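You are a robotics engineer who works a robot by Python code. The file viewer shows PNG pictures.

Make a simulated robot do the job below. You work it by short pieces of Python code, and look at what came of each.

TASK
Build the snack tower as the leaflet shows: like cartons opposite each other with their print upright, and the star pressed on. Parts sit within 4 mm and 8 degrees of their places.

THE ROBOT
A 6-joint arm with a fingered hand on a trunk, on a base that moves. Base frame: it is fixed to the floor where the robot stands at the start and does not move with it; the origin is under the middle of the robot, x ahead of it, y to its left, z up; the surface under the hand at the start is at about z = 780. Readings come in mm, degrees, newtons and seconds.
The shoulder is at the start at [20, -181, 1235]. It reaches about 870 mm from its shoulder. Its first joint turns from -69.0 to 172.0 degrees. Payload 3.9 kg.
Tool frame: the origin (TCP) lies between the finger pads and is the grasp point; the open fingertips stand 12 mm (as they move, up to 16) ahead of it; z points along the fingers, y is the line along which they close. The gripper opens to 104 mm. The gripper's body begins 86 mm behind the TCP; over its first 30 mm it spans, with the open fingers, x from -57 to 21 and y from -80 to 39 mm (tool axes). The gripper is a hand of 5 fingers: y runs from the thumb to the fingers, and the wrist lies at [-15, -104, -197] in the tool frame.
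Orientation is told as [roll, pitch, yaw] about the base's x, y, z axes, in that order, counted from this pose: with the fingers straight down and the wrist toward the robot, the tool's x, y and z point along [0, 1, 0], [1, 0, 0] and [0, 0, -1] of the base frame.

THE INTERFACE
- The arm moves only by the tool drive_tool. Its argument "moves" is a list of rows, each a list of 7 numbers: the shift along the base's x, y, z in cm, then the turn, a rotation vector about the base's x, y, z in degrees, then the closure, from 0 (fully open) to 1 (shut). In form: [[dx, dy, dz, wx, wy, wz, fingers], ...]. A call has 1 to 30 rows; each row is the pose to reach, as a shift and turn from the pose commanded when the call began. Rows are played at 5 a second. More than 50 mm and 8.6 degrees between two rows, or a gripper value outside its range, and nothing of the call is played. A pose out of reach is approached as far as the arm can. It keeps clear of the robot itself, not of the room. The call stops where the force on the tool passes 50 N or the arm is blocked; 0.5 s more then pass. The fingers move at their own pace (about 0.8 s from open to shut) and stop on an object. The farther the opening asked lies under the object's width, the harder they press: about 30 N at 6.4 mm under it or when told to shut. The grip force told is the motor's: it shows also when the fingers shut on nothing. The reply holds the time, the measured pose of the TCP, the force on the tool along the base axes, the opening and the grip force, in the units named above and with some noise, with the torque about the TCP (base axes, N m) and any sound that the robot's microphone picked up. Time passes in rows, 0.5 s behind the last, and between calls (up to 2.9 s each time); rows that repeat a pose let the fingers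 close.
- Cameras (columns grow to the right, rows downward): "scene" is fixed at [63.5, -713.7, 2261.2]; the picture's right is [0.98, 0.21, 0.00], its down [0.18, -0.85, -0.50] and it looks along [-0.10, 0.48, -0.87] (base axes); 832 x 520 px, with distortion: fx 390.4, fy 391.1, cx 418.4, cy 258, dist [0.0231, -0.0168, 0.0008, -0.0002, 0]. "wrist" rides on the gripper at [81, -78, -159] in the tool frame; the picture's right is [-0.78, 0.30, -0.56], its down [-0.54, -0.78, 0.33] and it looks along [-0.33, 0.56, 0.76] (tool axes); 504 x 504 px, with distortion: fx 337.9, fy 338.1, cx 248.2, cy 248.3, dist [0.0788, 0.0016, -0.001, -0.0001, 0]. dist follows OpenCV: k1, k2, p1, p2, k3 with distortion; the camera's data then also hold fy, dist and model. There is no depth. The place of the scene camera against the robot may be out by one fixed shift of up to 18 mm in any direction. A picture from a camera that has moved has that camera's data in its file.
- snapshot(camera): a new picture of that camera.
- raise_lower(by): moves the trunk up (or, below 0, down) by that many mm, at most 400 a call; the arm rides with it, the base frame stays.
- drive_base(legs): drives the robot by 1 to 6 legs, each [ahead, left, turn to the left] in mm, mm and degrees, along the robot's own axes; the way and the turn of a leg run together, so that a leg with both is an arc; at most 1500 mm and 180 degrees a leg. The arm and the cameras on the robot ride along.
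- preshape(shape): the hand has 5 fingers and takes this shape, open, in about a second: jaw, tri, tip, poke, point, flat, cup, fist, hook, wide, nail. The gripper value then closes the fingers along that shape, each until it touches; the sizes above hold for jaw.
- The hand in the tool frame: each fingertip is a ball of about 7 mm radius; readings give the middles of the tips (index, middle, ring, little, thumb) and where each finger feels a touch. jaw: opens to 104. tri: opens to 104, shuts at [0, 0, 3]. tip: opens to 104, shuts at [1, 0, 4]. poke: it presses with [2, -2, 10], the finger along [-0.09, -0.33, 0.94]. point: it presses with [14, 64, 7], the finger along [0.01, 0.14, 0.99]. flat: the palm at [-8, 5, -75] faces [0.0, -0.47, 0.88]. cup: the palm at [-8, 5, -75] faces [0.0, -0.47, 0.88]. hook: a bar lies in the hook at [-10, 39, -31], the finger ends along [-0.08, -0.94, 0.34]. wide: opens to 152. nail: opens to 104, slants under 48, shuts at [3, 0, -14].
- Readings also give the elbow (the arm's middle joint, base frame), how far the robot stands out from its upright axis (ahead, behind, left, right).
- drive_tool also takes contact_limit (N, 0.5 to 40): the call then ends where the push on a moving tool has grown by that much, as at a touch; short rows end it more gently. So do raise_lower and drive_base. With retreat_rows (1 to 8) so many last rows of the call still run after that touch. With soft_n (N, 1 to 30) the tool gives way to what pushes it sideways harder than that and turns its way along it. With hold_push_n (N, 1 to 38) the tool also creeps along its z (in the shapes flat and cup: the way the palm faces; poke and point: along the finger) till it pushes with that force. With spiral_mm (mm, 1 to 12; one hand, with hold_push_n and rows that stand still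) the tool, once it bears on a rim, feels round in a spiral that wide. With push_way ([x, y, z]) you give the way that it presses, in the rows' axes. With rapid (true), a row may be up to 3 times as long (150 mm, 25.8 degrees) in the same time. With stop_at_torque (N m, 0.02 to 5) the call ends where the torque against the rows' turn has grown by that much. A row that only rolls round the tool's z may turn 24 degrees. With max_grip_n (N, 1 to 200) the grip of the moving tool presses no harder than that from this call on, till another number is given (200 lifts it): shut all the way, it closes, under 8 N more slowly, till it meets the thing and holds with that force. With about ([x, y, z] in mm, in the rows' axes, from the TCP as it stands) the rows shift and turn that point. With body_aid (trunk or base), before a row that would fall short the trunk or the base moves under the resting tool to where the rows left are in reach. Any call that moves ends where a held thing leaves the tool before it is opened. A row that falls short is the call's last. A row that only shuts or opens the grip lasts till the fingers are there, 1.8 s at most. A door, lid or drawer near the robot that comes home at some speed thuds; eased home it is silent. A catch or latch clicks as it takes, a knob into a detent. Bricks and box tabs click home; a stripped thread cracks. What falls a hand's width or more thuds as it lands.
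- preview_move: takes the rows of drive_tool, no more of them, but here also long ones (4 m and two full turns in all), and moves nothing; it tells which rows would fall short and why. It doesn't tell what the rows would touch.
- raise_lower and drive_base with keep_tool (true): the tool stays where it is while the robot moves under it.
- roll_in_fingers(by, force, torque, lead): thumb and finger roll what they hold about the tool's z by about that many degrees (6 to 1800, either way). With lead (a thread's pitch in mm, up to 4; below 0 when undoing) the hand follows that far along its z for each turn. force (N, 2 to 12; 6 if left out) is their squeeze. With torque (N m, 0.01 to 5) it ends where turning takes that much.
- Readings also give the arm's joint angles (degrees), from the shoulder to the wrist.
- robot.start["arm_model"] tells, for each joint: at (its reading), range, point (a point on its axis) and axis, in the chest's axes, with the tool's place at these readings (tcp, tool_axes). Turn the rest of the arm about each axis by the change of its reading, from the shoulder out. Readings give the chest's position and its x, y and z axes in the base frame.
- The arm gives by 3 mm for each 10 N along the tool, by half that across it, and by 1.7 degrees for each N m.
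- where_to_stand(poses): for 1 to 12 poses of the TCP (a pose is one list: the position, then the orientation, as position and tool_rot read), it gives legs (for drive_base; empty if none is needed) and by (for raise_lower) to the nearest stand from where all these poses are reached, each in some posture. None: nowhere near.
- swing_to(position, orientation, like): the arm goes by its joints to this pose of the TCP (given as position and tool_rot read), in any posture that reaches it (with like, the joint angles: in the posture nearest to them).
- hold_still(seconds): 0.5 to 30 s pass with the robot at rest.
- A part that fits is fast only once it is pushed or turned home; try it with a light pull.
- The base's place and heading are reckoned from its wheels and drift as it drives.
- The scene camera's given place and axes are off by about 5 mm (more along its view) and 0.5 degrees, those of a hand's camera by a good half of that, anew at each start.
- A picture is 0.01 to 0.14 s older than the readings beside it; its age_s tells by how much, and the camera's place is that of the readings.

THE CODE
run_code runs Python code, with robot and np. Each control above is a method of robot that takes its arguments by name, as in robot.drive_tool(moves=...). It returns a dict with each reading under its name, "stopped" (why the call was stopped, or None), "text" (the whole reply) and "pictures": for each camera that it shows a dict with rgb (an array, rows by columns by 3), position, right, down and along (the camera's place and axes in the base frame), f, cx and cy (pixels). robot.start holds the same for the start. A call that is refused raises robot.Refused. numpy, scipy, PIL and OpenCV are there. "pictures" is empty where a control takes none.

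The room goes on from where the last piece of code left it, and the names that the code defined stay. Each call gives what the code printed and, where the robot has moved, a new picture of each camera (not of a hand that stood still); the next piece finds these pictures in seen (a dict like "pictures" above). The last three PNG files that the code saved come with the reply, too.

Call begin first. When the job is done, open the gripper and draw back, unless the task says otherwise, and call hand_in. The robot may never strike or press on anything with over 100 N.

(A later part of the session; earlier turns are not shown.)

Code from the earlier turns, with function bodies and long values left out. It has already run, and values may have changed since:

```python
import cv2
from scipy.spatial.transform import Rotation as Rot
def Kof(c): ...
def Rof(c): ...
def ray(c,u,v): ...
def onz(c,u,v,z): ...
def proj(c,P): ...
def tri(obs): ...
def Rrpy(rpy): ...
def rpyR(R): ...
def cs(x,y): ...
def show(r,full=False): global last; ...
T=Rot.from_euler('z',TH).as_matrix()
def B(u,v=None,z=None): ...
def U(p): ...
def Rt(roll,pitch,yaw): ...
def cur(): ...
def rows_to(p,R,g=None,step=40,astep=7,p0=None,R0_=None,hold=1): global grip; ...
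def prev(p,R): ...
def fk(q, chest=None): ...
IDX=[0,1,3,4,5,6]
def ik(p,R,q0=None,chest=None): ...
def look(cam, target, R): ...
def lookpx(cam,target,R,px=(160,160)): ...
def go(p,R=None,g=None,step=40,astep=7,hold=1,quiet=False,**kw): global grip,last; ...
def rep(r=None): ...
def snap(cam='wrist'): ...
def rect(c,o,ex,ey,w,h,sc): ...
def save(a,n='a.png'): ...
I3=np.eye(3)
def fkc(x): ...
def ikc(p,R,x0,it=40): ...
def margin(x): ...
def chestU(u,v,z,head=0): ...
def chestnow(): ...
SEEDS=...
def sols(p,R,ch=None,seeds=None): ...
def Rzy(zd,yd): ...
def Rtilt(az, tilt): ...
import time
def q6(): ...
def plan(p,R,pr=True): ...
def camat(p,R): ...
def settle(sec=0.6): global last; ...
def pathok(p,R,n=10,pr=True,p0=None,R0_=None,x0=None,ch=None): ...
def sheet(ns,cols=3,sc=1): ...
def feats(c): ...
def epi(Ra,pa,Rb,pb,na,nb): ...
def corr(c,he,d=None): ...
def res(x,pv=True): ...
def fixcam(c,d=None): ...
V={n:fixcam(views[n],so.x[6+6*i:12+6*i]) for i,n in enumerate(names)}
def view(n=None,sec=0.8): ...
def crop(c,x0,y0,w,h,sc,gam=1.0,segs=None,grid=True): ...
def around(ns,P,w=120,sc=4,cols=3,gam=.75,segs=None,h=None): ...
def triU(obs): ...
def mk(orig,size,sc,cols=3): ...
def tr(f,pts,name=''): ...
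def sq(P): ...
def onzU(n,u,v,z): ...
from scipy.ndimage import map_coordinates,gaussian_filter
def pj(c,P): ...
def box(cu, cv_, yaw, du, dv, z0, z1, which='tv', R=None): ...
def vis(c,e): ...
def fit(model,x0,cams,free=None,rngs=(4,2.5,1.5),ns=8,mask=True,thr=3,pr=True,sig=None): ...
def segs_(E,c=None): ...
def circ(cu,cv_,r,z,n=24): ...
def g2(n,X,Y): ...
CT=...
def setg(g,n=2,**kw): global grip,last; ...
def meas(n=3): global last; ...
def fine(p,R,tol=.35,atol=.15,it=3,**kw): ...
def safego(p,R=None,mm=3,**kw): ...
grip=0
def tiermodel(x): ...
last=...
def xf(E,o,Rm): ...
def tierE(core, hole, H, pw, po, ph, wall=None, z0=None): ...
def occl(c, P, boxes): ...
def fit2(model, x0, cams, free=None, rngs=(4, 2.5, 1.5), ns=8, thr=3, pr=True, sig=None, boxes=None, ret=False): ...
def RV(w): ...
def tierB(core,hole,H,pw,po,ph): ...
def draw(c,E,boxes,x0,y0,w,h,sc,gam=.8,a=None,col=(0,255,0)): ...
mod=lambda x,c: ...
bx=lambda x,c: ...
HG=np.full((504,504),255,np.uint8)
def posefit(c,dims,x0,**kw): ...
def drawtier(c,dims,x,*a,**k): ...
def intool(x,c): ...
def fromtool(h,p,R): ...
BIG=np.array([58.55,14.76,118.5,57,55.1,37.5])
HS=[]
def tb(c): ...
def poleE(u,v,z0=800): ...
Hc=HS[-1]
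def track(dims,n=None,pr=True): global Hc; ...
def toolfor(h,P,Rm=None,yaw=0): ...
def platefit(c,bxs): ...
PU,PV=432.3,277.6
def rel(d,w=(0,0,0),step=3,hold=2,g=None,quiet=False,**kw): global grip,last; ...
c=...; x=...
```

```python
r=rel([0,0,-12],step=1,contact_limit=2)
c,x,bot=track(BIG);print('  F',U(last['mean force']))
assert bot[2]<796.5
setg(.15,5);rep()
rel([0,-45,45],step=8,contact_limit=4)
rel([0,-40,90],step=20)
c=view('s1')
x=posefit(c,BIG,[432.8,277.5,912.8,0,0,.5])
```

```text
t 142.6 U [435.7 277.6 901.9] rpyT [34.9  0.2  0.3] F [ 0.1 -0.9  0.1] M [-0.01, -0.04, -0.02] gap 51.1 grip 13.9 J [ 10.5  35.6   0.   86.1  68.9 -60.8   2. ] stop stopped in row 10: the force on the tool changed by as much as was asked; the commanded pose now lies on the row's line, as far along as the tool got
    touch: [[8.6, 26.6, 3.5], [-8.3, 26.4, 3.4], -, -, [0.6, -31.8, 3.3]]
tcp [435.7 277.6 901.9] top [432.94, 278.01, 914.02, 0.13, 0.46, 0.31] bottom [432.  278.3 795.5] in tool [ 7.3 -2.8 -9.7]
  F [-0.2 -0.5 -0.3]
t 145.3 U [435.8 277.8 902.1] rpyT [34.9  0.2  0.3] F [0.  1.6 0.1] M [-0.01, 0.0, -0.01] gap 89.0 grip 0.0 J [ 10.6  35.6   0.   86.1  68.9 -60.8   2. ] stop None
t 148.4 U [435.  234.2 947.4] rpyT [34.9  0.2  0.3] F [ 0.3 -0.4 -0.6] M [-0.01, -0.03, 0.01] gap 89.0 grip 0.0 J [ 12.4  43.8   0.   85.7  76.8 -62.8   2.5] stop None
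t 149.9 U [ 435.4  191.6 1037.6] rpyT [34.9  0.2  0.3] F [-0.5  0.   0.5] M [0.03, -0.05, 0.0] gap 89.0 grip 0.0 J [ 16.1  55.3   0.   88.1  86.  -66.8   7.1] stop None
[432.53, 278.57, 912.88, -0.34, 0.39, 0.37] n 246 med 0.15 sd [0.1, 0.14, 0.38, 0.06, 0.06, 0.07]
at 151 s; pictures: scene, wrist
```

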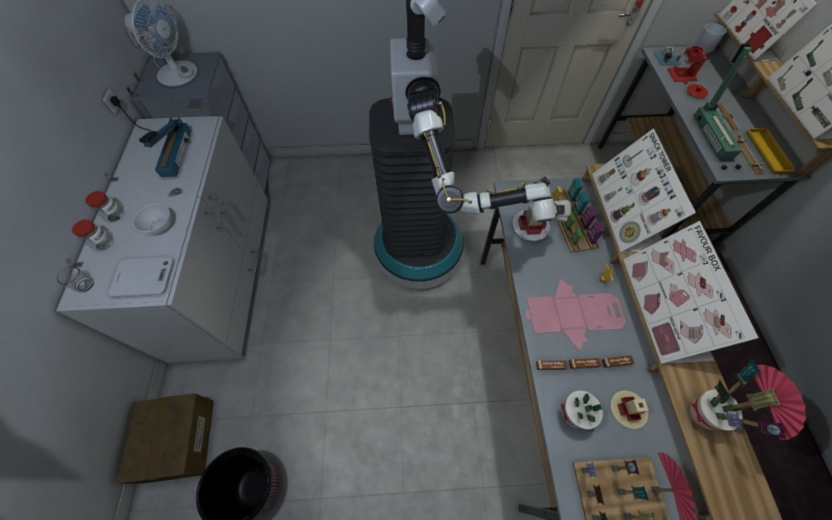

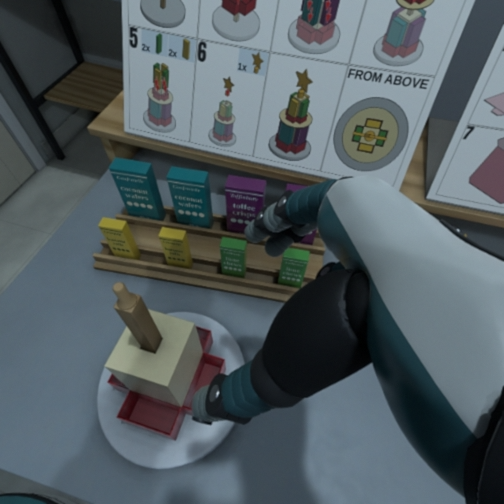

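```python
TU,TV=432.6,278.0
def best(P,R,ch=None):
    o=sols(B(*P),R,ch,SEEDS)
    return ' | '.join(f'{a[0]:.0f} {np.round(a[1]).astype(int).tolist()}' for a in o[:2]) if o else None
for nm,ch in [('now',chestnow()),('u-20',chestU(-20,612,1336)),('u-20 z1236',chestU(-20,612,1236))]:
    print(nm)
    for k in ('T1','P2'):
        for az,t in ((6.6,15),(186.6,-25)):
            print(' pick',k,az,t,best((*CT[k],885),Rtilt(az,t),ch))
    for side,a in (('near',0),('right',90),('far',180),('left',270)):
        h=np.array([np.cos(np.radians(a)),np.sin(np.radians(a))]);P=np.array([TU,TV])-41.5*h
        for az,t in ((a,5),(a,15),(a+180,-25)):
            print(' ',side,az%360,t,best((*P,897),Rtilt(az,t),ch),'   //',best((*P,1030),Rtilt(az,t),ch))
```

```text
now
 pick T1 6.6 15 None
 pick T1 186.6 -25 None
 pick P2 6.6 15 None
 pick P2 186.6 -25 None
  near 0 5 20 [15, -1, 86, -38, -95, 86] | 5 [14, 17, 99, 159, 105, -99]    // 3 [25, 0, 99, -41, -112, 71] | -11 [24, 22, 112, 160, 126, -110]
  near 0 15 22 [9, -1, 93, -38, -87, 92] | 2 [8, 19, 104, 162, 98, -91]    // 9 [19, -1, 107, -39, -106, 77] | -4 [19, 25, 118, 167, 119, -99]
  near 180 -25 40 [10, 40, 70, -97, 75, 60] | 38 [7, 38, 95, 75, -77, -96]    // 34 [11, 53, 110, 87, -79, -79] | 34 [14, 51, 85, -91, 81, 77]
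  right 90 5 49 [9, 28, 94, 32, -66, 3] | 3 [11, 41, 77, -128, 55, 169]    // 33 [15, 38, 109, 39, -82, 14] | -7 [17, 52, 90, -123, 70, -179]
  right 90 15 52 [10, 33, 91, 47, -63, 3] | 10 [12, 42, 70, -114, 54, 162]    // 38 [13, 45, 106, 54, -75, 17] | -6 [16, 53, 84, -111, 66, 178]
  right 270 -25 None    // None
  far 180 5 None    // 6 [61, 29, 26, -134, 109, 71] | -3 [57, 22, 50, 52, -118, -87]
  far 180 15 None    // None
  far 0 -25 None    // 2 [57, 0, 37, -41, -113, 71] | -7 [55, 9, 57, 137, 122, -127]
  left 270 5 None    // -25 [56, 1, 48, -7, -140, 176] | -28 [55, 14, 52, 172, 143, -18]
  left 270 15 -1 [61, 9, 14, 165, 111, -6]    // -23 [55, -2, 46, -18, -138, 177] | -29 [54, 10, 56, 159, 144, -19]
  left 90 -25 20 [10, -3, 95, -25, -66, -7] | -12 [9, 18, 101, 176, 72, 174]    // 18 [19, -5, 109, -24, -88, -17] | -13 [19, 24, 114, -177, 94, 172]
u-20
 pick T1 6.6 15 None
 pick T1 186.6 -25 None
 pick P2 6.6 15 None
 pick P2 186.6 -25 None
  near 0 5 18 [8, 0, 96, -37, -97, 85] | 0 [7, 22, 107, 164, 108, -96]    // -0 [18, 1, 109, -40, -115, 70] | -14 [18, 29, 120, 169, 129, -104]
  near 0 15 23 [2, 0, 101, -37, -89, 91] | -2 [1, 24, 112, 166, 100, -87]    // 6 [13, 1, 116, -38, -109, 76] | -12 [13, 33, 124, 176, 122, -91]
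  near 180 -25 46 [-1, 46, 78, -90, 69, 61] | 41 [-4, 47, 103, 82, -69, -94]    // 46 [-1, 63, 93, -78, 69, 77] | 27 [-6, 74, 117, 101, -57, -81]
  right 90 5 41 [-1, 35, 103, 35, -62, 9] | -3 [1, 48, 85, -123, 51, 175]    // 26 [2, 52, 118, 46, -72, 24] | 0 [4, 65, 97, -115, 60, -172]
  right 90 15 45 [-1, 40, 99, 51, -57, 9] | 7 [1, 48, 77, -108, 49, 165]    // 30 [-2, 61, 114, 61, -60, 27] | -6 [2, 65, 91, -101, 55, -178]
  right 270 -25 None    // -24 [57, 33, 35, -160, 139, -34] | -31 [55, 22, 48, 31, -146, 167]
  far 180 5 18 [48, 29, 23, -130, 97, 62] | 9 [44, 22, 48, 52, -106, -97]    // 1 [47, 33, 46, -122, 114, 79] | -5 [-71, 143, 62, 18, 69, 49]
  far 180 15 None    // -3 [57, 30, 30, -133, 118, 77] | -11 [54, 23, 54, 56, -126, -79]
  far 0 -25 12 [44, 0, 37, -38, -103, 80] | 4 [42, 10, 55, 145, 111, -115]    // -5 [47, 1, 57, -43, -120, 64] | -14 [45, 12, 75, 137, 129, -133]
  left 270 5 -12 [42, 2, 48, -4, -127, 178] | -15 [42, 15, 50, 179, 128, -12]    // -34 [46, 3, 66, -7, -149, 174] | -36 [46, 17, 69, 177, 151, -17]
  left 270 15 -10 [42, -1, 46, -15, -125, -178] | -14 [41, 11, 53, 168, 129, -10]    // -30 [45, -1, 64, -21, -145, 172] | -37 [44, 13, 74, 159, 152, -23]
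  left 90 -25 20 [2, -3, 103, -24, -67, -8] | -15 [2, 23, 109, 179, 73, 178]    // 19 [13, -4, 118, -23, -91, -18] | -8 [13, 31, 121, -172, 96, 179]
u-20 z1236
 pick T1 6.6 15 19 [51, -4, 54, 142, 88, -93] | 10 [54, -13, 34, -46, -79, 104]
 pick T1 186.6 -25 30 [61, 7, 36, 45, -84, -111]
 pick P2 6.6 15 None
 pick P2 186.6 -25 None
  near 0 5 4 [15, 1, 107, -39, -111, 74] | -9 [14, 27, 117, 168, 124, -101]    // -12 [32, 2, 112, -46, -127, 57] | -29 [31, 31, 124, 166, 144, -115]
  near 0 15 11 [9, 1, 113, -37, -104, 80] | -9 [9, 31, 122, 173, 117, -90]    // -8 [27, 2, 119, -43, -123, 63] | -23 [27, 37, 128, 179, 138, -98]
  near 180 -25 46 [-1, 58, 90, -81, 69, 74] | 29 [-6, 66, 115, 95, -61, -83]    // 44 [-14, 93, 100, -47, 53, 72] | 44 [5, 74, 97, -69, 71, 85]
  right 90 5 29 [0, 47, 115, 43, -70, 21] | -2 [3, 61, 95, -117, 58, -174]    // 21 [9, 66, 123, 59, -77, 32] | 21 [-13, 100, 123, 66, -42, 50]
  right 90 15 33 [-2, 55, 111, 58, -60, 23] | -7 [1, 61, 89, -103, 54, 179]    // 0 [9, 75, 95, -94, 62, -172] | -6 [-17, 101, 96, -66, 34, -178]
  right 270 -25 -18 [57, 32, 29, -161, 133, -35] | -25 [55, 21, 42, 27, -140, 163]    // -37 [63, 34, 42, -159, 152, -31] | -45 [60, 24, 58, 45, -160, -177]
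  far 180 5 4 [46, 33, 43, -124, 111, 76] | -3 [43, 26, 67, 62, -118, -81]    // 5 [-58, 142, 65, 10, 75, 57] | -8 [-58, 155, 57, -159, -80, -115]
  far 180 15 2 [57, 30, 24, -136, 113, 73] | -7 [53, 22, 49, 52, -122, -85]    // -1 [-67, 146, 51, 13, 89, 63] | -11 [-68, 158, 42, -158, -94, -107]
  far 0 -25 -1 [45, 1, 54, -42, -116, 68] | -10 [43, 11, 72, 140, 125, -129]    // -13 [54, 1, 61, -49, -128, 53] | -22 [52, 11, 82, 125, 137, -149]
  left 270 5 -29 [44, 2, 63, -6, -144, 176] | -31 [44, 17, 65, 178, 146, -15]    // -45 [54, 3, 69, -12, -160, 169] | -50 [54, 18, 76, 165, 165, -30]
  left 270 15 -26 [43, -1, 61, -19, -141, 175] | -32 [43, 13, 70, 163, 147, -18]    // -40 [53, -1, 67, -29, -155, 163] | -51 [51, 11, 84, 127, 166, -54]
  left 90 -25 20 [9, -3, 115, -23, -85, -15] | -10 [9, 29, 119, -174, 91, 179]    // 7 [27, -4, 122, -25, -108, -25] | -5 [28, 34, 125, -166, 112, 177]
at 151 s; pictures: none, as the robot has not moved
```

```python
def chestS(u,v,head,z):
    Rz=Rot.from_euler('z',head,degrees=True).as_matrix();f=(1336-z)/100
    return B(np.array([u,v,z])+Rz@[-27+9*f,0,0]),T@Rz@Rot.from_euler('y',2.2*f,degrees=True).as_matrix()
def chain(poses,ch,seeds=None,sub=3):
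    c0,C=ch;bestm=(-99,None)
    for m,x,_ in sols(*poses[0],ch,seeds or SEEDS[:1]+SEEDS[3:7]):
        if m<=bestm[0] or m<0: continue
        xs=[x]
        for (pa,Ra),(pb,Rb) in zip(poses[:-1],poses[1:]):
            w=cv2.Rodrigues(Rb@Ra.T)[0].ravel();n=max(1,int(max(np.linalg.norm(w)/.35,np.linalg.norm(pb-pa)/120)))
            for i in range(1,n+1):
                x2,e,_=ikc(C.T@(pa+(pb-pa)*i/n-c0),C.T@cv2.Rodrigues(w*i/n)[0]@Ra,x,25)
                m=min(m,margin(x2) if e<.5 and np.abs(x2-x).max()<60 else -99);x=x2
                if m<0:break
            xs.append(x)
            if m<0:break
        if m>bestm[0]: bestm=(m,xs)
    return bestm
SIDE={'near':0,'right':90,'far':180,'left':270}
def pocket(side,r=41.5):
    a=np.radians(SIDE[side]);return np.array([TU,TV])-r*np.array([np.cos(a),np.sin(a)])
stands=[(0,v,h,z) for v in (250,350,450,550) for h in (0,25,50,75) for z in (1336,1236)]+[(u,v,h,z) for u,v in ((20,650),(100,770),(220,845),(400,860)) for h in (-60,-30,0,30) for z in (1336,1236)]
t0=time.time();RES=[]
for st in stands:
    ch=chestS(*st);row={}
    for k in ('T1','P2'):
        for o,(az,t) in (('+',(6.6,15)),('-',(186.6,-25))):
            row[k+o]=chain([(B(*CT[k],885),Rtilt(az,t)),(B(*CT[k],1000),Rtilt(az,t))],ch)[0]
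    for side,a in SIDE.items():
        for o,(az,t) in (('+',(a,5)),('-',(a+180,-25))):
            P=pocket(side);row[side+o]=chain([(B(*P,897),Rtilt(az,t)),(B(*P,960),Rtilt(az,t))],ch)[0]
    RES.append((st,row));print(st,' '.join(f'{k}{v:.0f}' for k,v in row.items() if v>3))
print(time.time()-t0)
```

```text
(0, 250, 0, 1336) near-9 far+12
(0, 250, 0, 1236) P2+6 P2-23 near-5
(0, 250, 25, 1336) T1-22 P2+17 P2-37 near-20 right+4 far+22
(0, 250, 25, 1236) T1-20 P2+6 P2-29 near-9 far+12
(0, 250, 50, 1336) T1+6 T1-45 right+3 right-29 left-9
(0, 250, 50, 1236) T1-41 left-6
(0, 250, 75, 1336) 
(0, 250, 75, 1236) 
(0, 350, 0, 1336) near-28 far+9
(0, 350, 0, 1236) T1-13 P2+13 P2-17 near-14
(0, 350, 25, 1336) T1-33 P2+17 P2-35 near-20 right+9 far+28
(0, 350, 25, 1236) T1+6 T1-28 P2+5 P2-30 right+6 far+23
(0, 350, 50, 1336) T1-63 P2+7 left-14
(0, 350, 50, 1236) T1-55 left+8
(0, 350, 75, 1336) T1+13
(0, 350, 75, 1236) 
(0, 450, 0, 1336) T1-13 near-36 right+22 far+8 left-4
(0, 450, 0, 1236) T1-24 P2+17 near-26 right+12
(0, 450, 25, 1336) T1+14 T1-39 P2+18 P2-34 far+37 left-12
(0, 450, 25, 1236) T1+3 T1-29 P2+5 P2-29 right-5 far+40 left-10
(0, 450, 50, 1336) left-5
(0, 450, 50, 1236) 
(0, 450, 75, 1336) 
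(0, 450, 75, 1236) 
(0, 550, 0, 1336) T1+12 T1-22 near+11 near-46 right+25 far+8 left-4
(0, 550, 0, 1236) T1+9 T1-22 P2+27 near-36 right+13
(0, 550, 25, 1336) T1+13 T1-40 P2+24 far+38 left-14
(0, 550, 25, 1236) T1-32 P2+11 P2-21 left-7
(0, 550, 50, 1336) 
(0, 550, 50, 1236) T1+9
(0, 550, 75, 1336) 
(0, 550, 75, 1236) 
(20, 650, -60, 1336) right+3
(20, 650, -60, 1236) 
(20, 650, -30, 1336) near+10 near-13 right+22
(20, 650, -30, 1236) near+6 near-4 right+15
(20, 650, 0, 1336) T1+19 T1-21 near+6 near-49 right+30 far+6 left-25
(20, 650, 0, 1236) T1+11 T1-18 P2+32 left-13
(20, 650, 30, 1336) T1+7 T1-54 P2+35 left+6
(20, 650, 30, 1236) 
(100, 770, -60, 1336) 
(100, 770, -60, 1236) right+15
(100, 770, -30, 1336) T1+5 near+18 near-11 right+35 far-12 left-18
(100, 770, -30, 1236) near+11 right+25 far-9 left-17
(100, 770, 0, 1336) T1+22 T1-22 near+11 far+4
(100, 770, 0, 1236) T1+9 T1-14 P2+30
(100, 770, 30, 1336) 
(100, 770, 30, 1236) 
(220, 845, -60, 1336) near+5 left-8
(220, 845, -60, 1236) right+25 left-7
(220, 845, -30, 1336) T1+8 T1-3 near+23 near-8 right+43 far-18 left-25
(220, 845, -30, 1236) T1+8 P2+27 near+8 near-7 right+35 far-7 left-13
(220, 845, 0, 1336) T1+14 T1-33 P2+42 far+12 far-5
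(220, 845, 0, 1236) T1-37 P2+30
(220, 845, 30, 1336) 
(220, 845, 30, 1236) 
(400, 860, -60, 1336) near+29 right+27 far-8 left-38
(400, 860, -60, 1236) P2+9 near+13 right+16 far-6 left-37
(400, 860, -30, 1336) T1+14 T1-6 P2+39 near-22 far-10
(400, 860, -30, 1236) T1+6 P2+24
(400, 860, 0, 1336) 
(400, 860, 0, 1236) 
(400, 860, 30, 1336) 
(400, 860, 30, 1236) 
27.420786380767822
at 151 s; pictures: none, as the robot has not moved
```

```python
def segd(P,a,b):
    a=np.array(a,float);b=np.array(b,float);t=np.clip((P-a)@(b-a)/((b-a)@(b-a)),0,1);return np.linalg.norm(P-a-t[:,None]*(b-a),axis=1)
HS_=[((x,y,z),20) for x in(-38,4) for y in(-60,-20,20) for z in(-85,-110)]+[((-15,-70,-140),42),((-15,-104,-197),45),((81,-78,-159),32),((50,-92,-178),25),((-42,20,-55),16),((-27,20,-45),15),((0,-45,-45),20),((0,45,-45),14)]
def spheres(x,ch):
    c0,C=ch;a,b,ps,ax=fkc(x);S=[(a+b@np.array(p),r) for p,r in HS_]
    off=ps[3]+ax[3]*((ps[4]-ps[3])@ax[3])
    for p,q,r in ((ps[1],ps[2],55),(ps[2],off,48),(off,ps[4],45)):
        S+=[(p+(q-p)*t,r) for t in np.linspace(0,1,9)]
    return U(np.array([p for p,r in S])@C.T+c0),np.array([r for p,r in S],float)
POLETOP=1017
def clear(x,ch):
    P,r=spheres(x,ch)
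    dp=(segd(P,(TU,TV,800),(TU,TV,POLETOP))-r-8).min()
    Q=P.copy();Q[:,1]=0;dl=(np.hypot(np.minimum(segd(Q,(744,0,874),(892,0,1134)),segd(Q,(725,0,865),(900,0,865))),np.clip(P[:,1]-545,0,None))-r).min()
    dt=(P[:,2]-r-780).min()
    return np.array([dp,dl,dt])
def cpath(k,side,o,tp,tq):
    a=SIDE[side];az0=6.6 if o=='+' else 186.6;az1=a if o=='+' else (a+180)%360;s_=1 if o=='+' else -1
    P=pocket(side);mid={'near':(470,400),'left':(500,390),'right':(520,200),'far':(550,278)}[side]
    return [(B(*CT[k],885),Rtilt(az0,s_*tp)),(B(*CT[k],1030),Rtilt(az0,s_*tp)),(B(*mid,1030),Rtilt((az0+az1)/2,s_*(tp+tq)/2)),(B(*P,1030 if side!='far' else 980),Rtilt(az1,s_*tq)),(B(*P,897),Rtilt(az1,s_*tq))]
jobs={'near':('T1','near','-',25,25),'far':('T2','far','+',8,8),'left':('P1','left','-',25,25),'right':('P2','right','+',15,15)}
t0=time.time()
for st in [(u,v,h,1336) for u in (0,) for v in (480,560,640) for h in (0,10,20,30)]:
    ch=chestS(*st);out=[]
    for nm,j in jobs.items():
        m,xs=chain(cpath(*j),ch,SEEDS)
        if m>0: out.append(f'{nm}: {m:.0f} J6 {xs[0][4]:.0f} clr {np.round(np.min([clear(x,ch) for x in xs],0)[:2]).tolist()}')
    print(st,' ; '.join(out))
print(time.time()-t0)
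```

```text
(0, 480, 0, 1336) near: 3 J6 -67 clr [9.0, 85.0]
(0, 480, 10, 1336) 
(0, 480, 20, 1336) far: 11 J6 -84 clr [25.0, 77.0] ; left: 12 J6 -76 clr [9.0, 71.0]
(0, 480, 30, 1336) 
(0, 560, 0, 1336) 
(0, 560, 10, 1336) far: 7 J6 -75 clr [25.0, 77.0]
(0, 560, 20, 1336) 
(0, 560, 30, 1336) 
(0, 640, 0, 1336) 
(0, 640, 10, 1336) far: 5 J6 -72 clr [25.0, 77.0]
(0, 640, 20, 1336) 
(0, 640, 30, 1336) 
3.0563056468963623
at 151 s; pictures: none, as the robot has not moved
```

```python
def tab(poses,ch):
    for p,R in poses:
        o=sols(p,R,ch,SEEDS)
        print('   ',U(p),' | '.join(f'{a[0]:.0f} {np.round(a[1]).astype(int).tolist()}' for a in sorted(o,key=lambda a:a[1][4])[:3]))
for st in [(0,500,22,1336),(0,560,12,1336)]:
    ch=chestS(*st);print(st)
    for j in [('T2','near','-',25,25),('T1','far','+',8,8),('P1','left','-',25,25),('P2','right','+',8,15)]:
        print(j);tab(cpath(*j),ch)
```

```text
(0, 500, 22, 1336)
('T2', 'near', '-', 25, 25)
    [661.8 345.6 885. ] 42 [28, 30, 65, 64, -73, -99] | 37 [32, 34, 39, -106, 68, 56]
    [ 661.8  345.6 1030. ] 30 [31, 38, 85, 68, -85, -80] | 34 [33, 42, 60, -106, 81, 77]
    [ 470.  400. 1030.] 9 [-11, 59, 135, 63, -59, -42] | 12 [-38, 101, 132, 39, -14, -1] | 25 [-41, 106, 116, -42, 6, 82]
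    [ 391.1  278.  1030. ] 
    [391.1 278.  897. ] 
('T1', 'far', '+', 8, 8)
    [652.7 425.1 885. ] 21 [44, -2, 37, -39, -87, 114] | 16 [42, 8, 54, 148, 95, -80]
    [ 652.7  425.1 1030. ] 9 [47, -3, 59, -41, -106, 99] | -0 [45, 9, 75, 145, 115, -95]
    [ 550.  278. 1030.] 35 [-13, 86, 102, -115, 43, -137]
    [474.1 278.  980. ] 34 [0, 64, 102, 100, -81, -56] | -6 [-56, 130, 87, -170, -47, -113] | 11 [-55, 111, 87, -8, 46, 66]
    [474.1 278.  897. ] 30 [2, 50, 92, 87, -85, -64] | -10 [-76, 123, 84, 23, 43, 40] | 29 [5, 49, 66, -92, 86, 92]
('P1', 'left', '-', 25, 25)
    [671.1 265.8 885. ] 40 [34, 37, 51, 72, -75, -111] | 17 [39, 39, 19, -102, 72, 41]
    [ 671.1  265.8 1030. ] 30 [32, 47, 75, 77, -85, -90] | 32 [36, 48, 48, -100, 83, 66]
    [ 500.  390. 1030.] 12 [3, 13, 132, 8, -91, -27] | 0 [3, 52, 123, -143, 74, 172]
    [ 432.6  319.5 1030. ] 12 [0, -2, 132, -34, -100, -3] | -5 [1, 47, 137, -169, 112, -150]
    [432.6 319.5 897. ] 22 [-13, -1, 116, -35, -75, 14] | -8 [-13, 31, 125, 172, 89, -154]
('P2', 'right', '+', 8, 15)
    [680.3 186.3 885. ] 38 [38, 21, 41, -21, -77, 100] | -5 [37, 33, 49, 169, 81, -90]
    [ 680.3  186.3 1030. ] 16 [41, 25, 64, -18, -99, 88] | -10 [40, 40, 69, 174, 103, -98]
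    [ 520.  200. 1030.] 
    [ 432.6  236.5 1030. ] 
    [432.6 236.5 897. ] 
(0, 560, 12, 1336)
('T2', 'near', '-', 25, 25)
    [661.8 345.6 885. ] 38 [45, 23, 41, 58, -77, -115] | 4 [54, 27, 6, -115, 69, 36]
    [ 661.8  345.6 1030. ] 22 [44, 28, 69, 61, -93, -94] | 29 [47, 33, 45, -115, 86, 65]
    [ 470.  400. 1030.] 17 [3, 45, 127, 69, -77, -59] | 14 [-43, 133, 128, 104, 12, -50] | 40 [5, 50, 104, -99, 71, 100]
    [ 391.1  278.  1030. ] 
    [391.1 278.  897. ] 1 [-64, 117, 98, -135, -26, 171] | 21 [-45, 90, 118, 111, -11, -92] | 5 [-61, 93, 112, 25, 10, -11]
('T1', 'far', '+', 8, 8)
    [652.7 425.1 885. ] 17 [49, -6, 27, -43, -79, 112] | 19 [46, 3, 47, 145, 88, -84]
    [ 652.7  425.1 1030. ] 15 [50, -7, 53, -43, -100, 95] | 6 [48, 4, 70, 143, 109, -100]
    [ 550.  278. 1030.] 33 [8, 46, 111, 41, -76, 27] | 5 [10, 59, 92, -120, 64, -167]
    [474.1 278.  980. ] 10 [20, 45, 89, 84, -105, -64] | -1 [-67, 143, 71, -159, -60, -122] | -0 [-66, 127, 78, 9, 55, 52]
    [474.1 278.  897. ] 14 [19, 38, 78, 74, -101, -75] | -17 [-83, 135, 71, 27, 54, 39] | 18 [22, 41, 52, -108, 97, 81]
('P1', 'left', '-', 25, 25)
    [671.1 265.8 885. ] 
    [ 671.1  265.8 1030. ] 22 [52, 34, 52, 63, -93, -106] | 21 [57, 38, 23, -116, 87, 50]
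    [ 500.  390. 1030.] 16 [8, 13, 128, 15, -91, -35] | 17 [8, 45, 116, -139, 73, 155]
    [ 432.6  319.5 1030. ] 15 [4, 1, 129, -26, -97, -8] | -3 [4, 45, 132, -167, 103, -160]
    [432.6 319.5 897. ] 24 [-9, 1, 113, -28, -72, 5] | -13 [-9, 31, 120, 177, 81, -163]
('P2', 'right', '+', 8, 15)
    [680.3 186.3 885. ] 6 [56, 25, 21, 158, 64, -94]
    [ 680.3  186.3 1030. ] 28 [52, 18, 47, -24, -87, 83] | -2 [50, 30, 56, 166, 93, -106]
    [ 520.  200. 1030.] 27 [-4, 54, 117, 23, -82, 79] | 28 [-3, 76, 103, -136, 68, -103]
    [ 432.6  236.5 1030. ] 
    [432.6 236.5 897. ] 30 [-36, 64, 112, 33, -29, 53] | 6 [-33, 74, 93, -100, 18, -166]
at 151 s; pictures: none, as the robot has not moved
```

```python
def stand():
    x,y,h=last['robot x, y, heading'];p=U([x,y,0]);return p[0],p[1],h-15.2
def drive_to(u,v,h,keep=True):
    global last
    su,sv,sh=stand();d=Rot.from_euler('z',-sh,degrees=True).apply([u-su,v-sv,0])
    legs=[[float(d[0]),float(d[1]),0],[0,0,float(h-sh)]]
    if u<su:  # backing off: turn first
        d=Rot.from_euler('z',-h,degrees=True).apply([u-su,v-sv,0]);legs=[[0,0,float(h-sh)],[float(d[0]),float(d[1]),0]]
    legs=[l for l in legs if abs(l[0])+abs(l[1])>2 or abs(l[2])>.5]
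    if legs: last=robot.drive_base(legs=legs,keep_tool=keep)
    rep();print('stand',np.round(stand(),1),'chest',U(last['chest position']))
PS=(-8,510,21);QS=(-60,612,0)
def keepok(p,R,st):
    su,sv,sh=stand();x=q6();mm=99
    mid=(st[0],st[1],sh) if st[0]>=su else (su,sv,st[2])
    for a,b in (((su,sv,sh),mid),(mid,st)):
        for t in np.linspace(0,1,5)[1:]:
            c0,C=chestS(*(np.array(a)*(1-t)+np.array(b)*t),last['chest position'][2]);x,e,_=ikc(C.T@(p-c0),C.T@R,x);mm=min(mm,margin(x) if e<.5 else -99)
    print('keep margin',round(mm),x);return mm
safego(B(500,200,1080),Rtilt(50,20))
safego(B(560,300,1070),Rtilt(10,8))
last=robot.preshape(shape='tip');grip=0
assert keepok(*cur(),PS)>5
drive_to(*PS)
c=view('p1')
```

```text
t 152.8 U [ 502.3  200.6 1080.3] rpyT [ 19.9   0.  -40.2] F [0.8 0.1 0.3] M [0.02, 0.01, 0.01] gap 89.0 grip 0.1 J [ 27.8  30.1   0.   98.5  19.2 -85.5  47.8] stop None
t 154.6 U [ 556.8  299.3 1066.9] rpyT [  7.9  -0.1 -80.1] F [0.2 0.4 0.1] M [-0.02, -0.0, 0.0] gap 89.0 grip 0.1 J [ 48.9  -2.4   0.   63.8 -37.4 -96.4  74.2] stop None
keep margin -4 [  28.9   11.7   97.6  -31.8 -119.4   80.4]
Traceback (most recent call last):
  File "code34", line 24, in <module>
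    assert keepok(*cur(),PS)>5
           ^^^^^^^^^^^^^^^^^^^
AssertionError
at 156 s; pictures: scene, wrist
```

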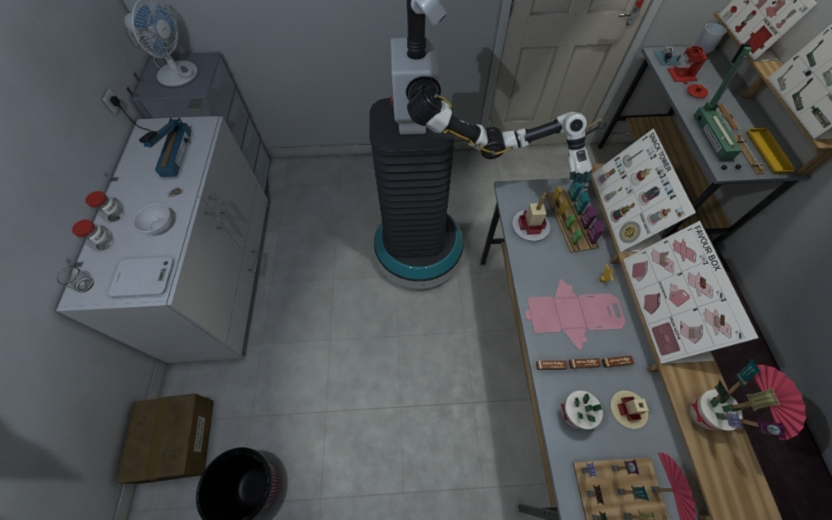

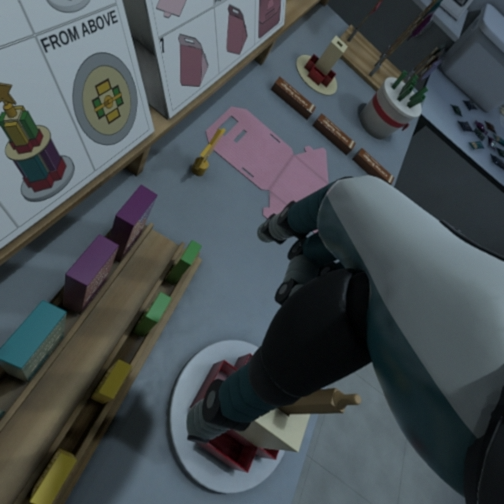

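```python
p,R=B(575,280,1040),Rtilt(70,15)
safego(p,R)
assert keepok(*cur(),PS)>5
drive_to(*PS)
c=view('p1')
```

```text
t 158.1 U [ 576.2  279.6 1041.7] rpyT [ 15.2  -0.2 -19.9] F [ 0.3 -0.4 -0.5] M [-0.01, -0.03, 0.01] gap 100.2 grip 0.1 J [ 40.1  14.9   0.   78.4  14.8 -79.   21.4] stop None
keep margin 26 [  0.5  50.8 116.3  27.7 -76.9  66.2]
t 164.2 U [ 575.9  281.2 1043.1] rpyT [ 15.1   0.  -19.7] F [-0.5  0.9 -0.1] M [0.0, 0.01, 0.0] gap 100.2 grip 0.0 J [  2.2  49.1   0.  117.2  26.7 -79.4  65.1] stop None
stand [ -8.3 509.7  21.1] chest [ -33.7  495.5 1336. ]
at 165 s; pictures: scene, wrist
```

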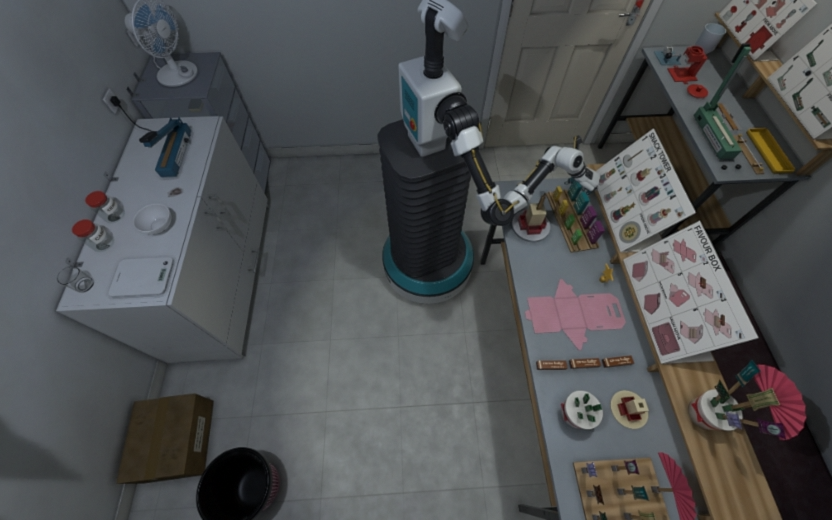

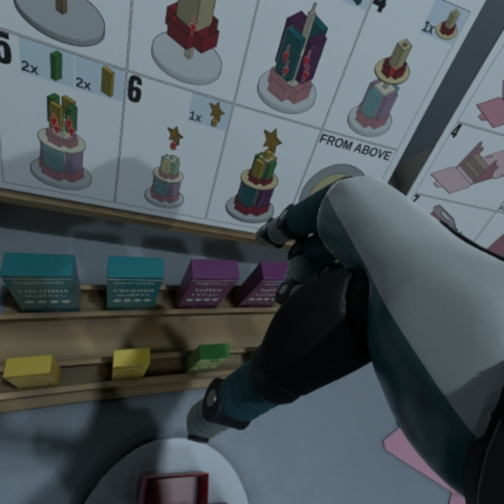

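```python
DR=np.eye(3);Dt=np.zeros(3)
def cur(): return DR@np.array(last['position'],float)+Dt,DR@Rrpy(last['tool_rot'])
def chestnow(): return DR@np.array(last['chest position'],float)+Dt,DR@np.array(last['chest axes'],float).T
def stand():
    x,y,h=last['robot x, y, heading'];p=U(DR@[x,y,0]+Dt);return p[0],p[1],h-15.2+np.degrees(np.arctan2(DR[1,0],DR[0,0]))
def rep(r=None):
    r=r or last;p=DR@np.array(r['position'])+Dt
    print('t',r['t'],'U',U(p),'rpyT',rpyR(T.T@DR@Rrpy(r['tool_rot'])),'F',U(r.get('mean force',r['contact_force'])),'gap',r['finger_gap'],'grip',r['grip_force'],'J',np.round(r['joint angles']).astype(int)[IDX].tolist(),'stop',r['stopped'])
    for l in r['text'].split('\n'):
        if any(k in l.lower() for k in ('sound','touch','short','click','thud','heard')) and not l.startswith('stopped'): print('   ',l)
def mkrows(d,w,ts):
    d=DR.T@d;w=DR.T@w;return [[float(x) for x in np.r_[d*t/10,w*t,grip]] for t in ts]
def go(p,R=None,g=None,step=30,astep=6,hold=2,quiet=False,**kw):
    global grip,last
    p0,R0_=cur()
    if R is None: R=R0_
    if g is not None: grip=g
    d=np.array(p)-p0;w=Rot.from_matrix(R@R0_.T).as_rotvec(degrees=True)
    n=min(30-hold,max(1,int(np.ceil(max(np.linalg.norm(d)/step,np.linalg.norm(w)/astep)))))
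    last=robot.drive_tool(moves=mkrows(d,w,[i/n for i in range(1,n+1)]+[1]*hold),**kw)
    if not quiet or last['stopped']: rep()
    return last
def rel(d,w=(0,0,0),step=3,hold=2,g=None,quiet=False,**kw):
    global last,grip
    if g is not None: grip=g
    d=B(d);w=B(w);n=min(30-hold,max(1,int(np.ceil(max(np.linalg.norm(d)/step,np.linalg.norm(w)/5)))))
    last=robot.drive_tool(moves=mkrows(d,w,[i/n for i in range(1,n+1)]+[1]*hold),**kw)
    if not quiet or last['stopped']: rep()
    return last
def movecam(c,R,t):
    c['position']=R@c['position']+t
    for k in ('right','down','along'): c[k]=R@c[k]
    if 'tcp' in c: c['tcp']=(R@c['tcp'][0]+t,R@c['tcp'][1])
HT=np.full((504,504),255,np.uint8)   # tip shape, any opening
cv2.fillPoly(HT,[np.array([[245,225],[285,192],[340,168],[385,170],[504,232],[504,504],[440,504],[365,375],[300,415],[250,438],[200,450],[180,440],[185,400],[200,355],[250,345],[272,305],[270,270],[245,270]])],0)
def view(n=None,sec=0.7,mask=None):
    settle(sec);c=fixcam(dict(snap()));movecam(c,DR,Dt);c['tcp']=cur();c['mask']=HT if mask is None else mask
    if n: V[n]=c
    return c
def pathchk(p,R,p0=None,R0_=None,x=None,ch=None,n=10):
    if p0 is None: p0,R0_=cur()
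    x=q6() if x is None else x;ch=ch or chestnow();c0,C=ch;w=Rot.from_matrix(R@R0_.T).as_rotvec();mm=999;cl=np.full(3,999.)
    for i in range(1,n+1):
        x2,e,ps=ikc(C.T@(p0+(p-p0)*i/n-c0),C.T@Rot.from_rotvec(w*i/n).as_matrix()@R0_,x)
        mm=min(mm,margin(x2) if e<.5 and np.abs(x2-x).max()<40 else -99);x=x2;cl=np.minimum(cl,clear(x,ch))
    return mm,cl,x
def chk(poses,ch=None,start=None):
    p0,Rr,x=start or (*cur(),q6())
    for p,R in poses:
        m,cl,x=pathchk(p,R,p0,Rr,x,ch);print('  ->',U(p),'margin',round(m),'clear',np.round(cl).tolist(),np.round(x).astype(int).tolist());p0,Rr=p,R
    return p0,Rr,x
def safego(p,R=None,mm=4,cl=5,**kw):
    if R is None:R=cur()[1]
    m,c,x=pathchk(p,R);assert m>=mm and c.min()>=cl,('margin',m,c,x)
    r=go(p,R,**kw)
    if not r['stopped']:
        e=np.linalg.norm(cur()[0]-p);assert e<7,('off by',e)
    return r
# map: name -> (edges, boxes) in table frame
DIM={'big':(22,52,110),'small':(15,31.8,82)}
def dimof(k): return DIM['big' if k[0] in 'TP' else 'small']
def cartE(d,lo=None,which='tv'): return box(0,0,0,d[0],d[1],-(lo or d[2]),0,which)
def cartB(d): return [((-d[0]/2,-d[1]/2,-d[2]),(d[0]/2,d[1]/2,0))]
def obj(E,Bx,x): return xf(E,np.array(x[:3],float),RV(x[3:6])),[(np.array(x[:3],float),RV(x[3:6]),*b) for b in Bx]
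MAP={}
for k,(u,v) in CT.items():
    d=dimof(k);MAP[k]=obj(cartE(d,d[2]-25),cartB(d),[u,v,895.5 if d[0]>20 else 867.2,0,0,6.6])
XBIG=np.array([432.6,278.0,912.8,0,0,.4])
MAP['big']=obj(tierE(*BIG),tierB(*BIG),XBIG)
MAP['plate']=(circ(432.8,278,84.9,794.3,24),[])
MAP['pole']=(box(432.6,277.9,.3,13.1,13.1,915,995,'v'),[(np.array([432.6,277.9,0]),I3,(-6.6,-6.6,800),(6.6,6.6,1010))])
def mapEB(keys=None,extra=()):
    return sum([MAP[k][0] for k in (keys or MAP)],[]),sum([MAP[k][1] for k in MAP],[])+list(extra)
def coarse(c,E,Bx,rg=14):
    if 'sm' not in c: c['sm']=gaussian_filter(np.sqrt(c['rgb'].astype(float)*255),(0.6,0.6,0))
    sm=gaussian_filter(c['sm'],(1,1,0));gy,gx=np.gradient(sm,axis=(0,1))
    E=[e for e in E if vis(c,e)];P=np.concatenate([np.linspace(e[0],e[1],max(3,int(np.linalg.norm(e[0]-e[1])/4)))[1:-1] for e in E]);D=np.concatenate([np.tile((e[1]-e[0])/np.linalg.norm(e[1]-e[0]),(max(3,int(np.linalg.norm(e[0]-e[1])/4))-2,1)) for e in E])
    uv=pj(c,B(P));ok=~occl(c,P,Bx)&(uv>15).all(1)&(uv<488).all(1)&(((B(P)-c['position'])@c['along'])>60);P=P[ok];D=D[ok];uv=uv[ok];ok=c['mask'][uv[:,1].astype(int),uv[:,0].astype(int)]>0;P=P[ok];D=D[ok]
    t=pj(c,B(P+D))-pj(c,B(P));t/=np.linalg.norm(t,axis=1)[:,None];bst=(-1,0,0)
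    for a in np.arange(-rg,rg+.1,1.):
        for b in np.arange(-rg,rg+.1,1.):
            q=np.clip(np.round(pj(c,B(P+[a,b,0]))).astype(int),0,503)
            g=np.linalg.norm(gx[q[:,1],q[:,0]]*-t[:,1:2]+gy[q[:,1],q[:,0]]*t[:,0:1],axis=1);sc=np.minimum(g,12).mean()
            if sc>bst[0]:bst=(sc,a,b)
    return bst
def reloc(c,keys=None,extra=(),rg=12,yaw=True,apply=True,ctr=None):
    global DR,Dt
    E,Bx=mapEB(keys,extra);E=[e for e in E if (B((e[0]+e[1])/2)-c['position'])@c['along']>60 and np.all(np.abs(pj(c,B((e[0]+e[1])/2))-252)<270)]
    ctr=np.mean([e[0] for e in E],0) if ctr is None else np.array(ctr,float)
    sc,a,b=coarse(c,E,Bx,rg) if rg else (0,0,0)
    def tf(x): Rm=RV([0,0,x[3]]);return ctr+x[:3]-Rm@ctr,Rm
    nm=len(Bx)-len(extra)
    x=fit2(lambda x,c:xf(E,*tf(x)),[a,b,0,0],[c],free=[0,1,2,3] if yaw else [0,1,2],boxes=lambda x,c:[(tf(x)[0]+tf(x)[1]@o,tf(x)[1]@Rm,lo,hi) for o,Rm,lo,hi in Bx[:nm]]+Bx[nm:],rngs=(3,2,1.5),sig=[9,9,.5,.5])
    if apply:
        o,Rm=tf(x);Rb=T@Rm.T@T.T;tb_=B(-Rm.T@o);DR=Rb@DR;Dt=Rb@Dt+tb_;movecam(c,Rb,tb_)
    return x
def showmap(c,x0=0,y0=0,w=504,h=504,sc=2.2,extra=()):
    E,Bx=mapEB(None,extra);E=[e for e in E if (B((e[0]+e[1])/2)-c['position'])@c['along']>60 and np.all(np.abs(pj(c,B((e[0]+e[1])/2))-252)<300)];return draw(c,E,Bx,x0,y0,w,h,sc)
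c=view('p1');reloc(c);save(showmap(c,0,200,340,304,3.5))
Rk=Rtilt(6.6,10)
st=chk([(B(*CT['T1'],960),Rk),(B(*CT['T1'],885),Rk),(B(*CT['T1'],1010),Rk),(B(560,300,1010),Rtilt(95,8)),(B(500,278,960),Rtilt(180.4,8)),(B(474,278,897),Rtilt(180.4,8))])
```

```text
[-0.56, -3.79, 0.41, -0.35] n 371 med 0.27 sd [0.05, 0.04, 0.16, 0.02]
  -> [652.7 425.1 960. ] margin 20 clear [87.0, 132.0, 204.0] [44, -2, 50, -40, -95, 106]
  -> [652.7 425.1 885. ] margin 21 clear [171.0, 85.0, 129.0] [45, -2, 35, -40, -84, 116]
  -> [ 652.7  425.1 1010. ] margin 14 clear [172.0, 93.0, 142.0] [46, -3, 56, -41, -101, 101]
  -> [ 560.  300. 1010.] margin 15 clear [64.0, 159.0, 209.0] [0, 50, 115, 36, -72, 39]
  -> [500. 278. 960.] margin 21 clear [49.0, 199.0, 205.0] [13, 51, 90, 88, -94, -61]
  -> [474. 278. 897.] margin 22 clear [25.0, 201.0, 142.0] [6, 48, 89, 85, -88, -66]
at 166 s; pictures: scene, wrist, a.png
```

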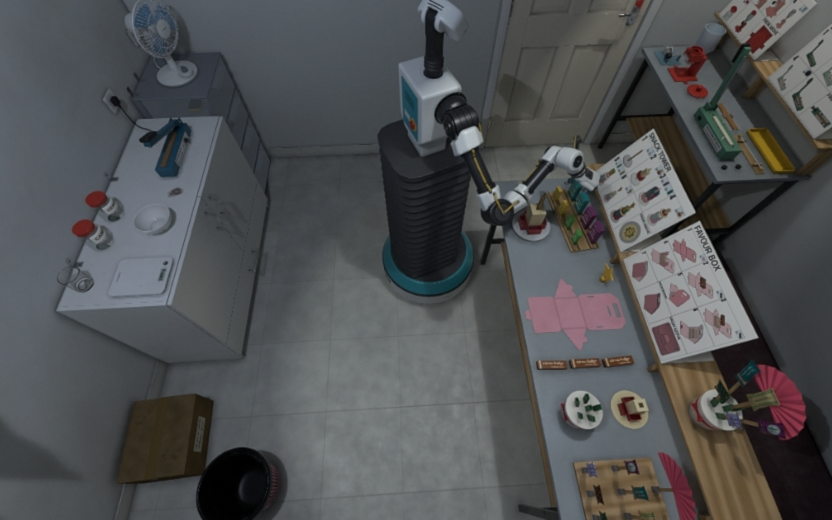

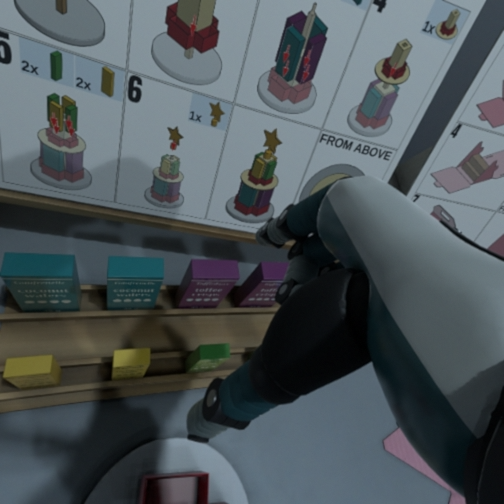

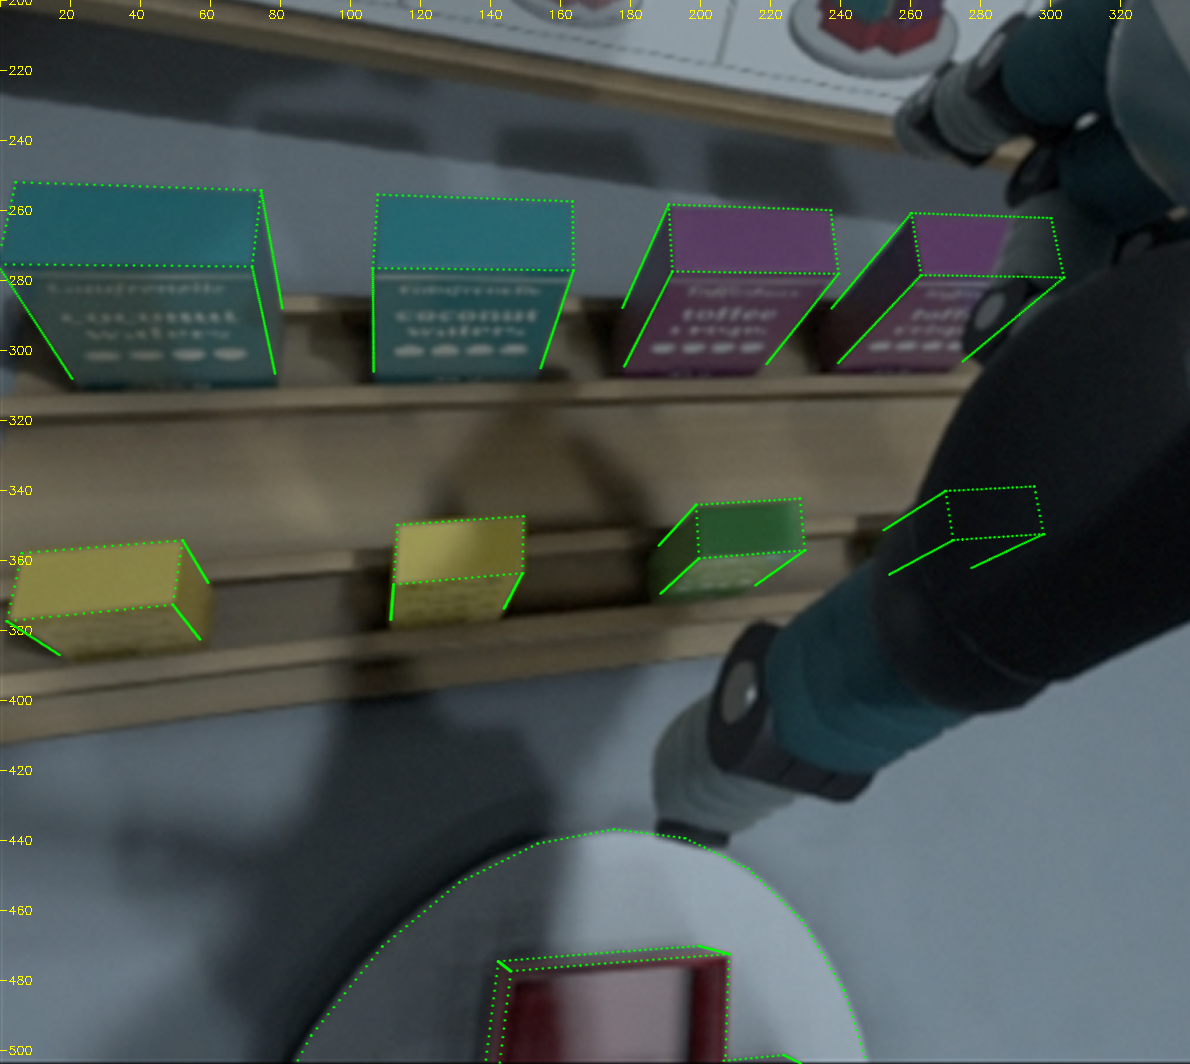

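```python
safego(B(*CT['T1'],990),Rk,g=.39)
safego(B(*CT['T1'],925),Rk,step=15)
c=view('h1');reloc(c,rg=5,yaw=False)
def cartfit(c,k,x0,free=None,extra=(),lo=None,which='tv',**kw):
    d=dimof(k);E0=cartE(d,lo,which);B0=cartB(d);oth=sum([MAP[j][1] for j in MAP if j!=k],[])+list(extra)
    return fit2(lambda x,c:obj(E0,B0,x)[0],x0,c if isinstance(c,list) else [c],free=free,boxes=lambda x,c:obj(E0,B0,x)[1]+oth,ns=14,**kw)
xc=cartfit(c,'T1',[*CT['T1'],895.5,0,0,6.6],free=[0,1,5],lo=85)
print(U(cur()[0]),last['fingertips'])
save(showmap(c,100,100,340,380,3))
```

```text
t 168.6 U [654.4 427.  988.5] rpyT [ 10.1   0.  -83.5] F [ 0.2  0.7 -0.4] gap 64.5 grip 0.1 J [45, -3, 55, -41, -100, 103] stop None
t 170.1 U [652.7 424.  926.1] rpyT [ 10.1   0.  -83.3] F [ 0.5 -0.2 -0.2] gap 64.5 grip 0.1 J [43, -2, 46, -40, -91, 110] stop None
[-0.83, 0.01, -1.06, 0.0] n 195 med 0.29 sd [0.06, 0.27, 0.24]
[652.76, 425.56, 895.5, 0.0, 0.0, 7.33] n 65 med 0.14 sd [0.06, 0.1, 0.14]
[653.4 423.9 927.2] [[0.4, 39.4, 4.2], [-9.0, -3.6, -47.3], [-25.1, -7.2, -55.4], [-35.3, -7.7, -60.7], [-0.3, -38.9, 2.8]]
at 171 s; pictures: scene, wrist, a.png
```

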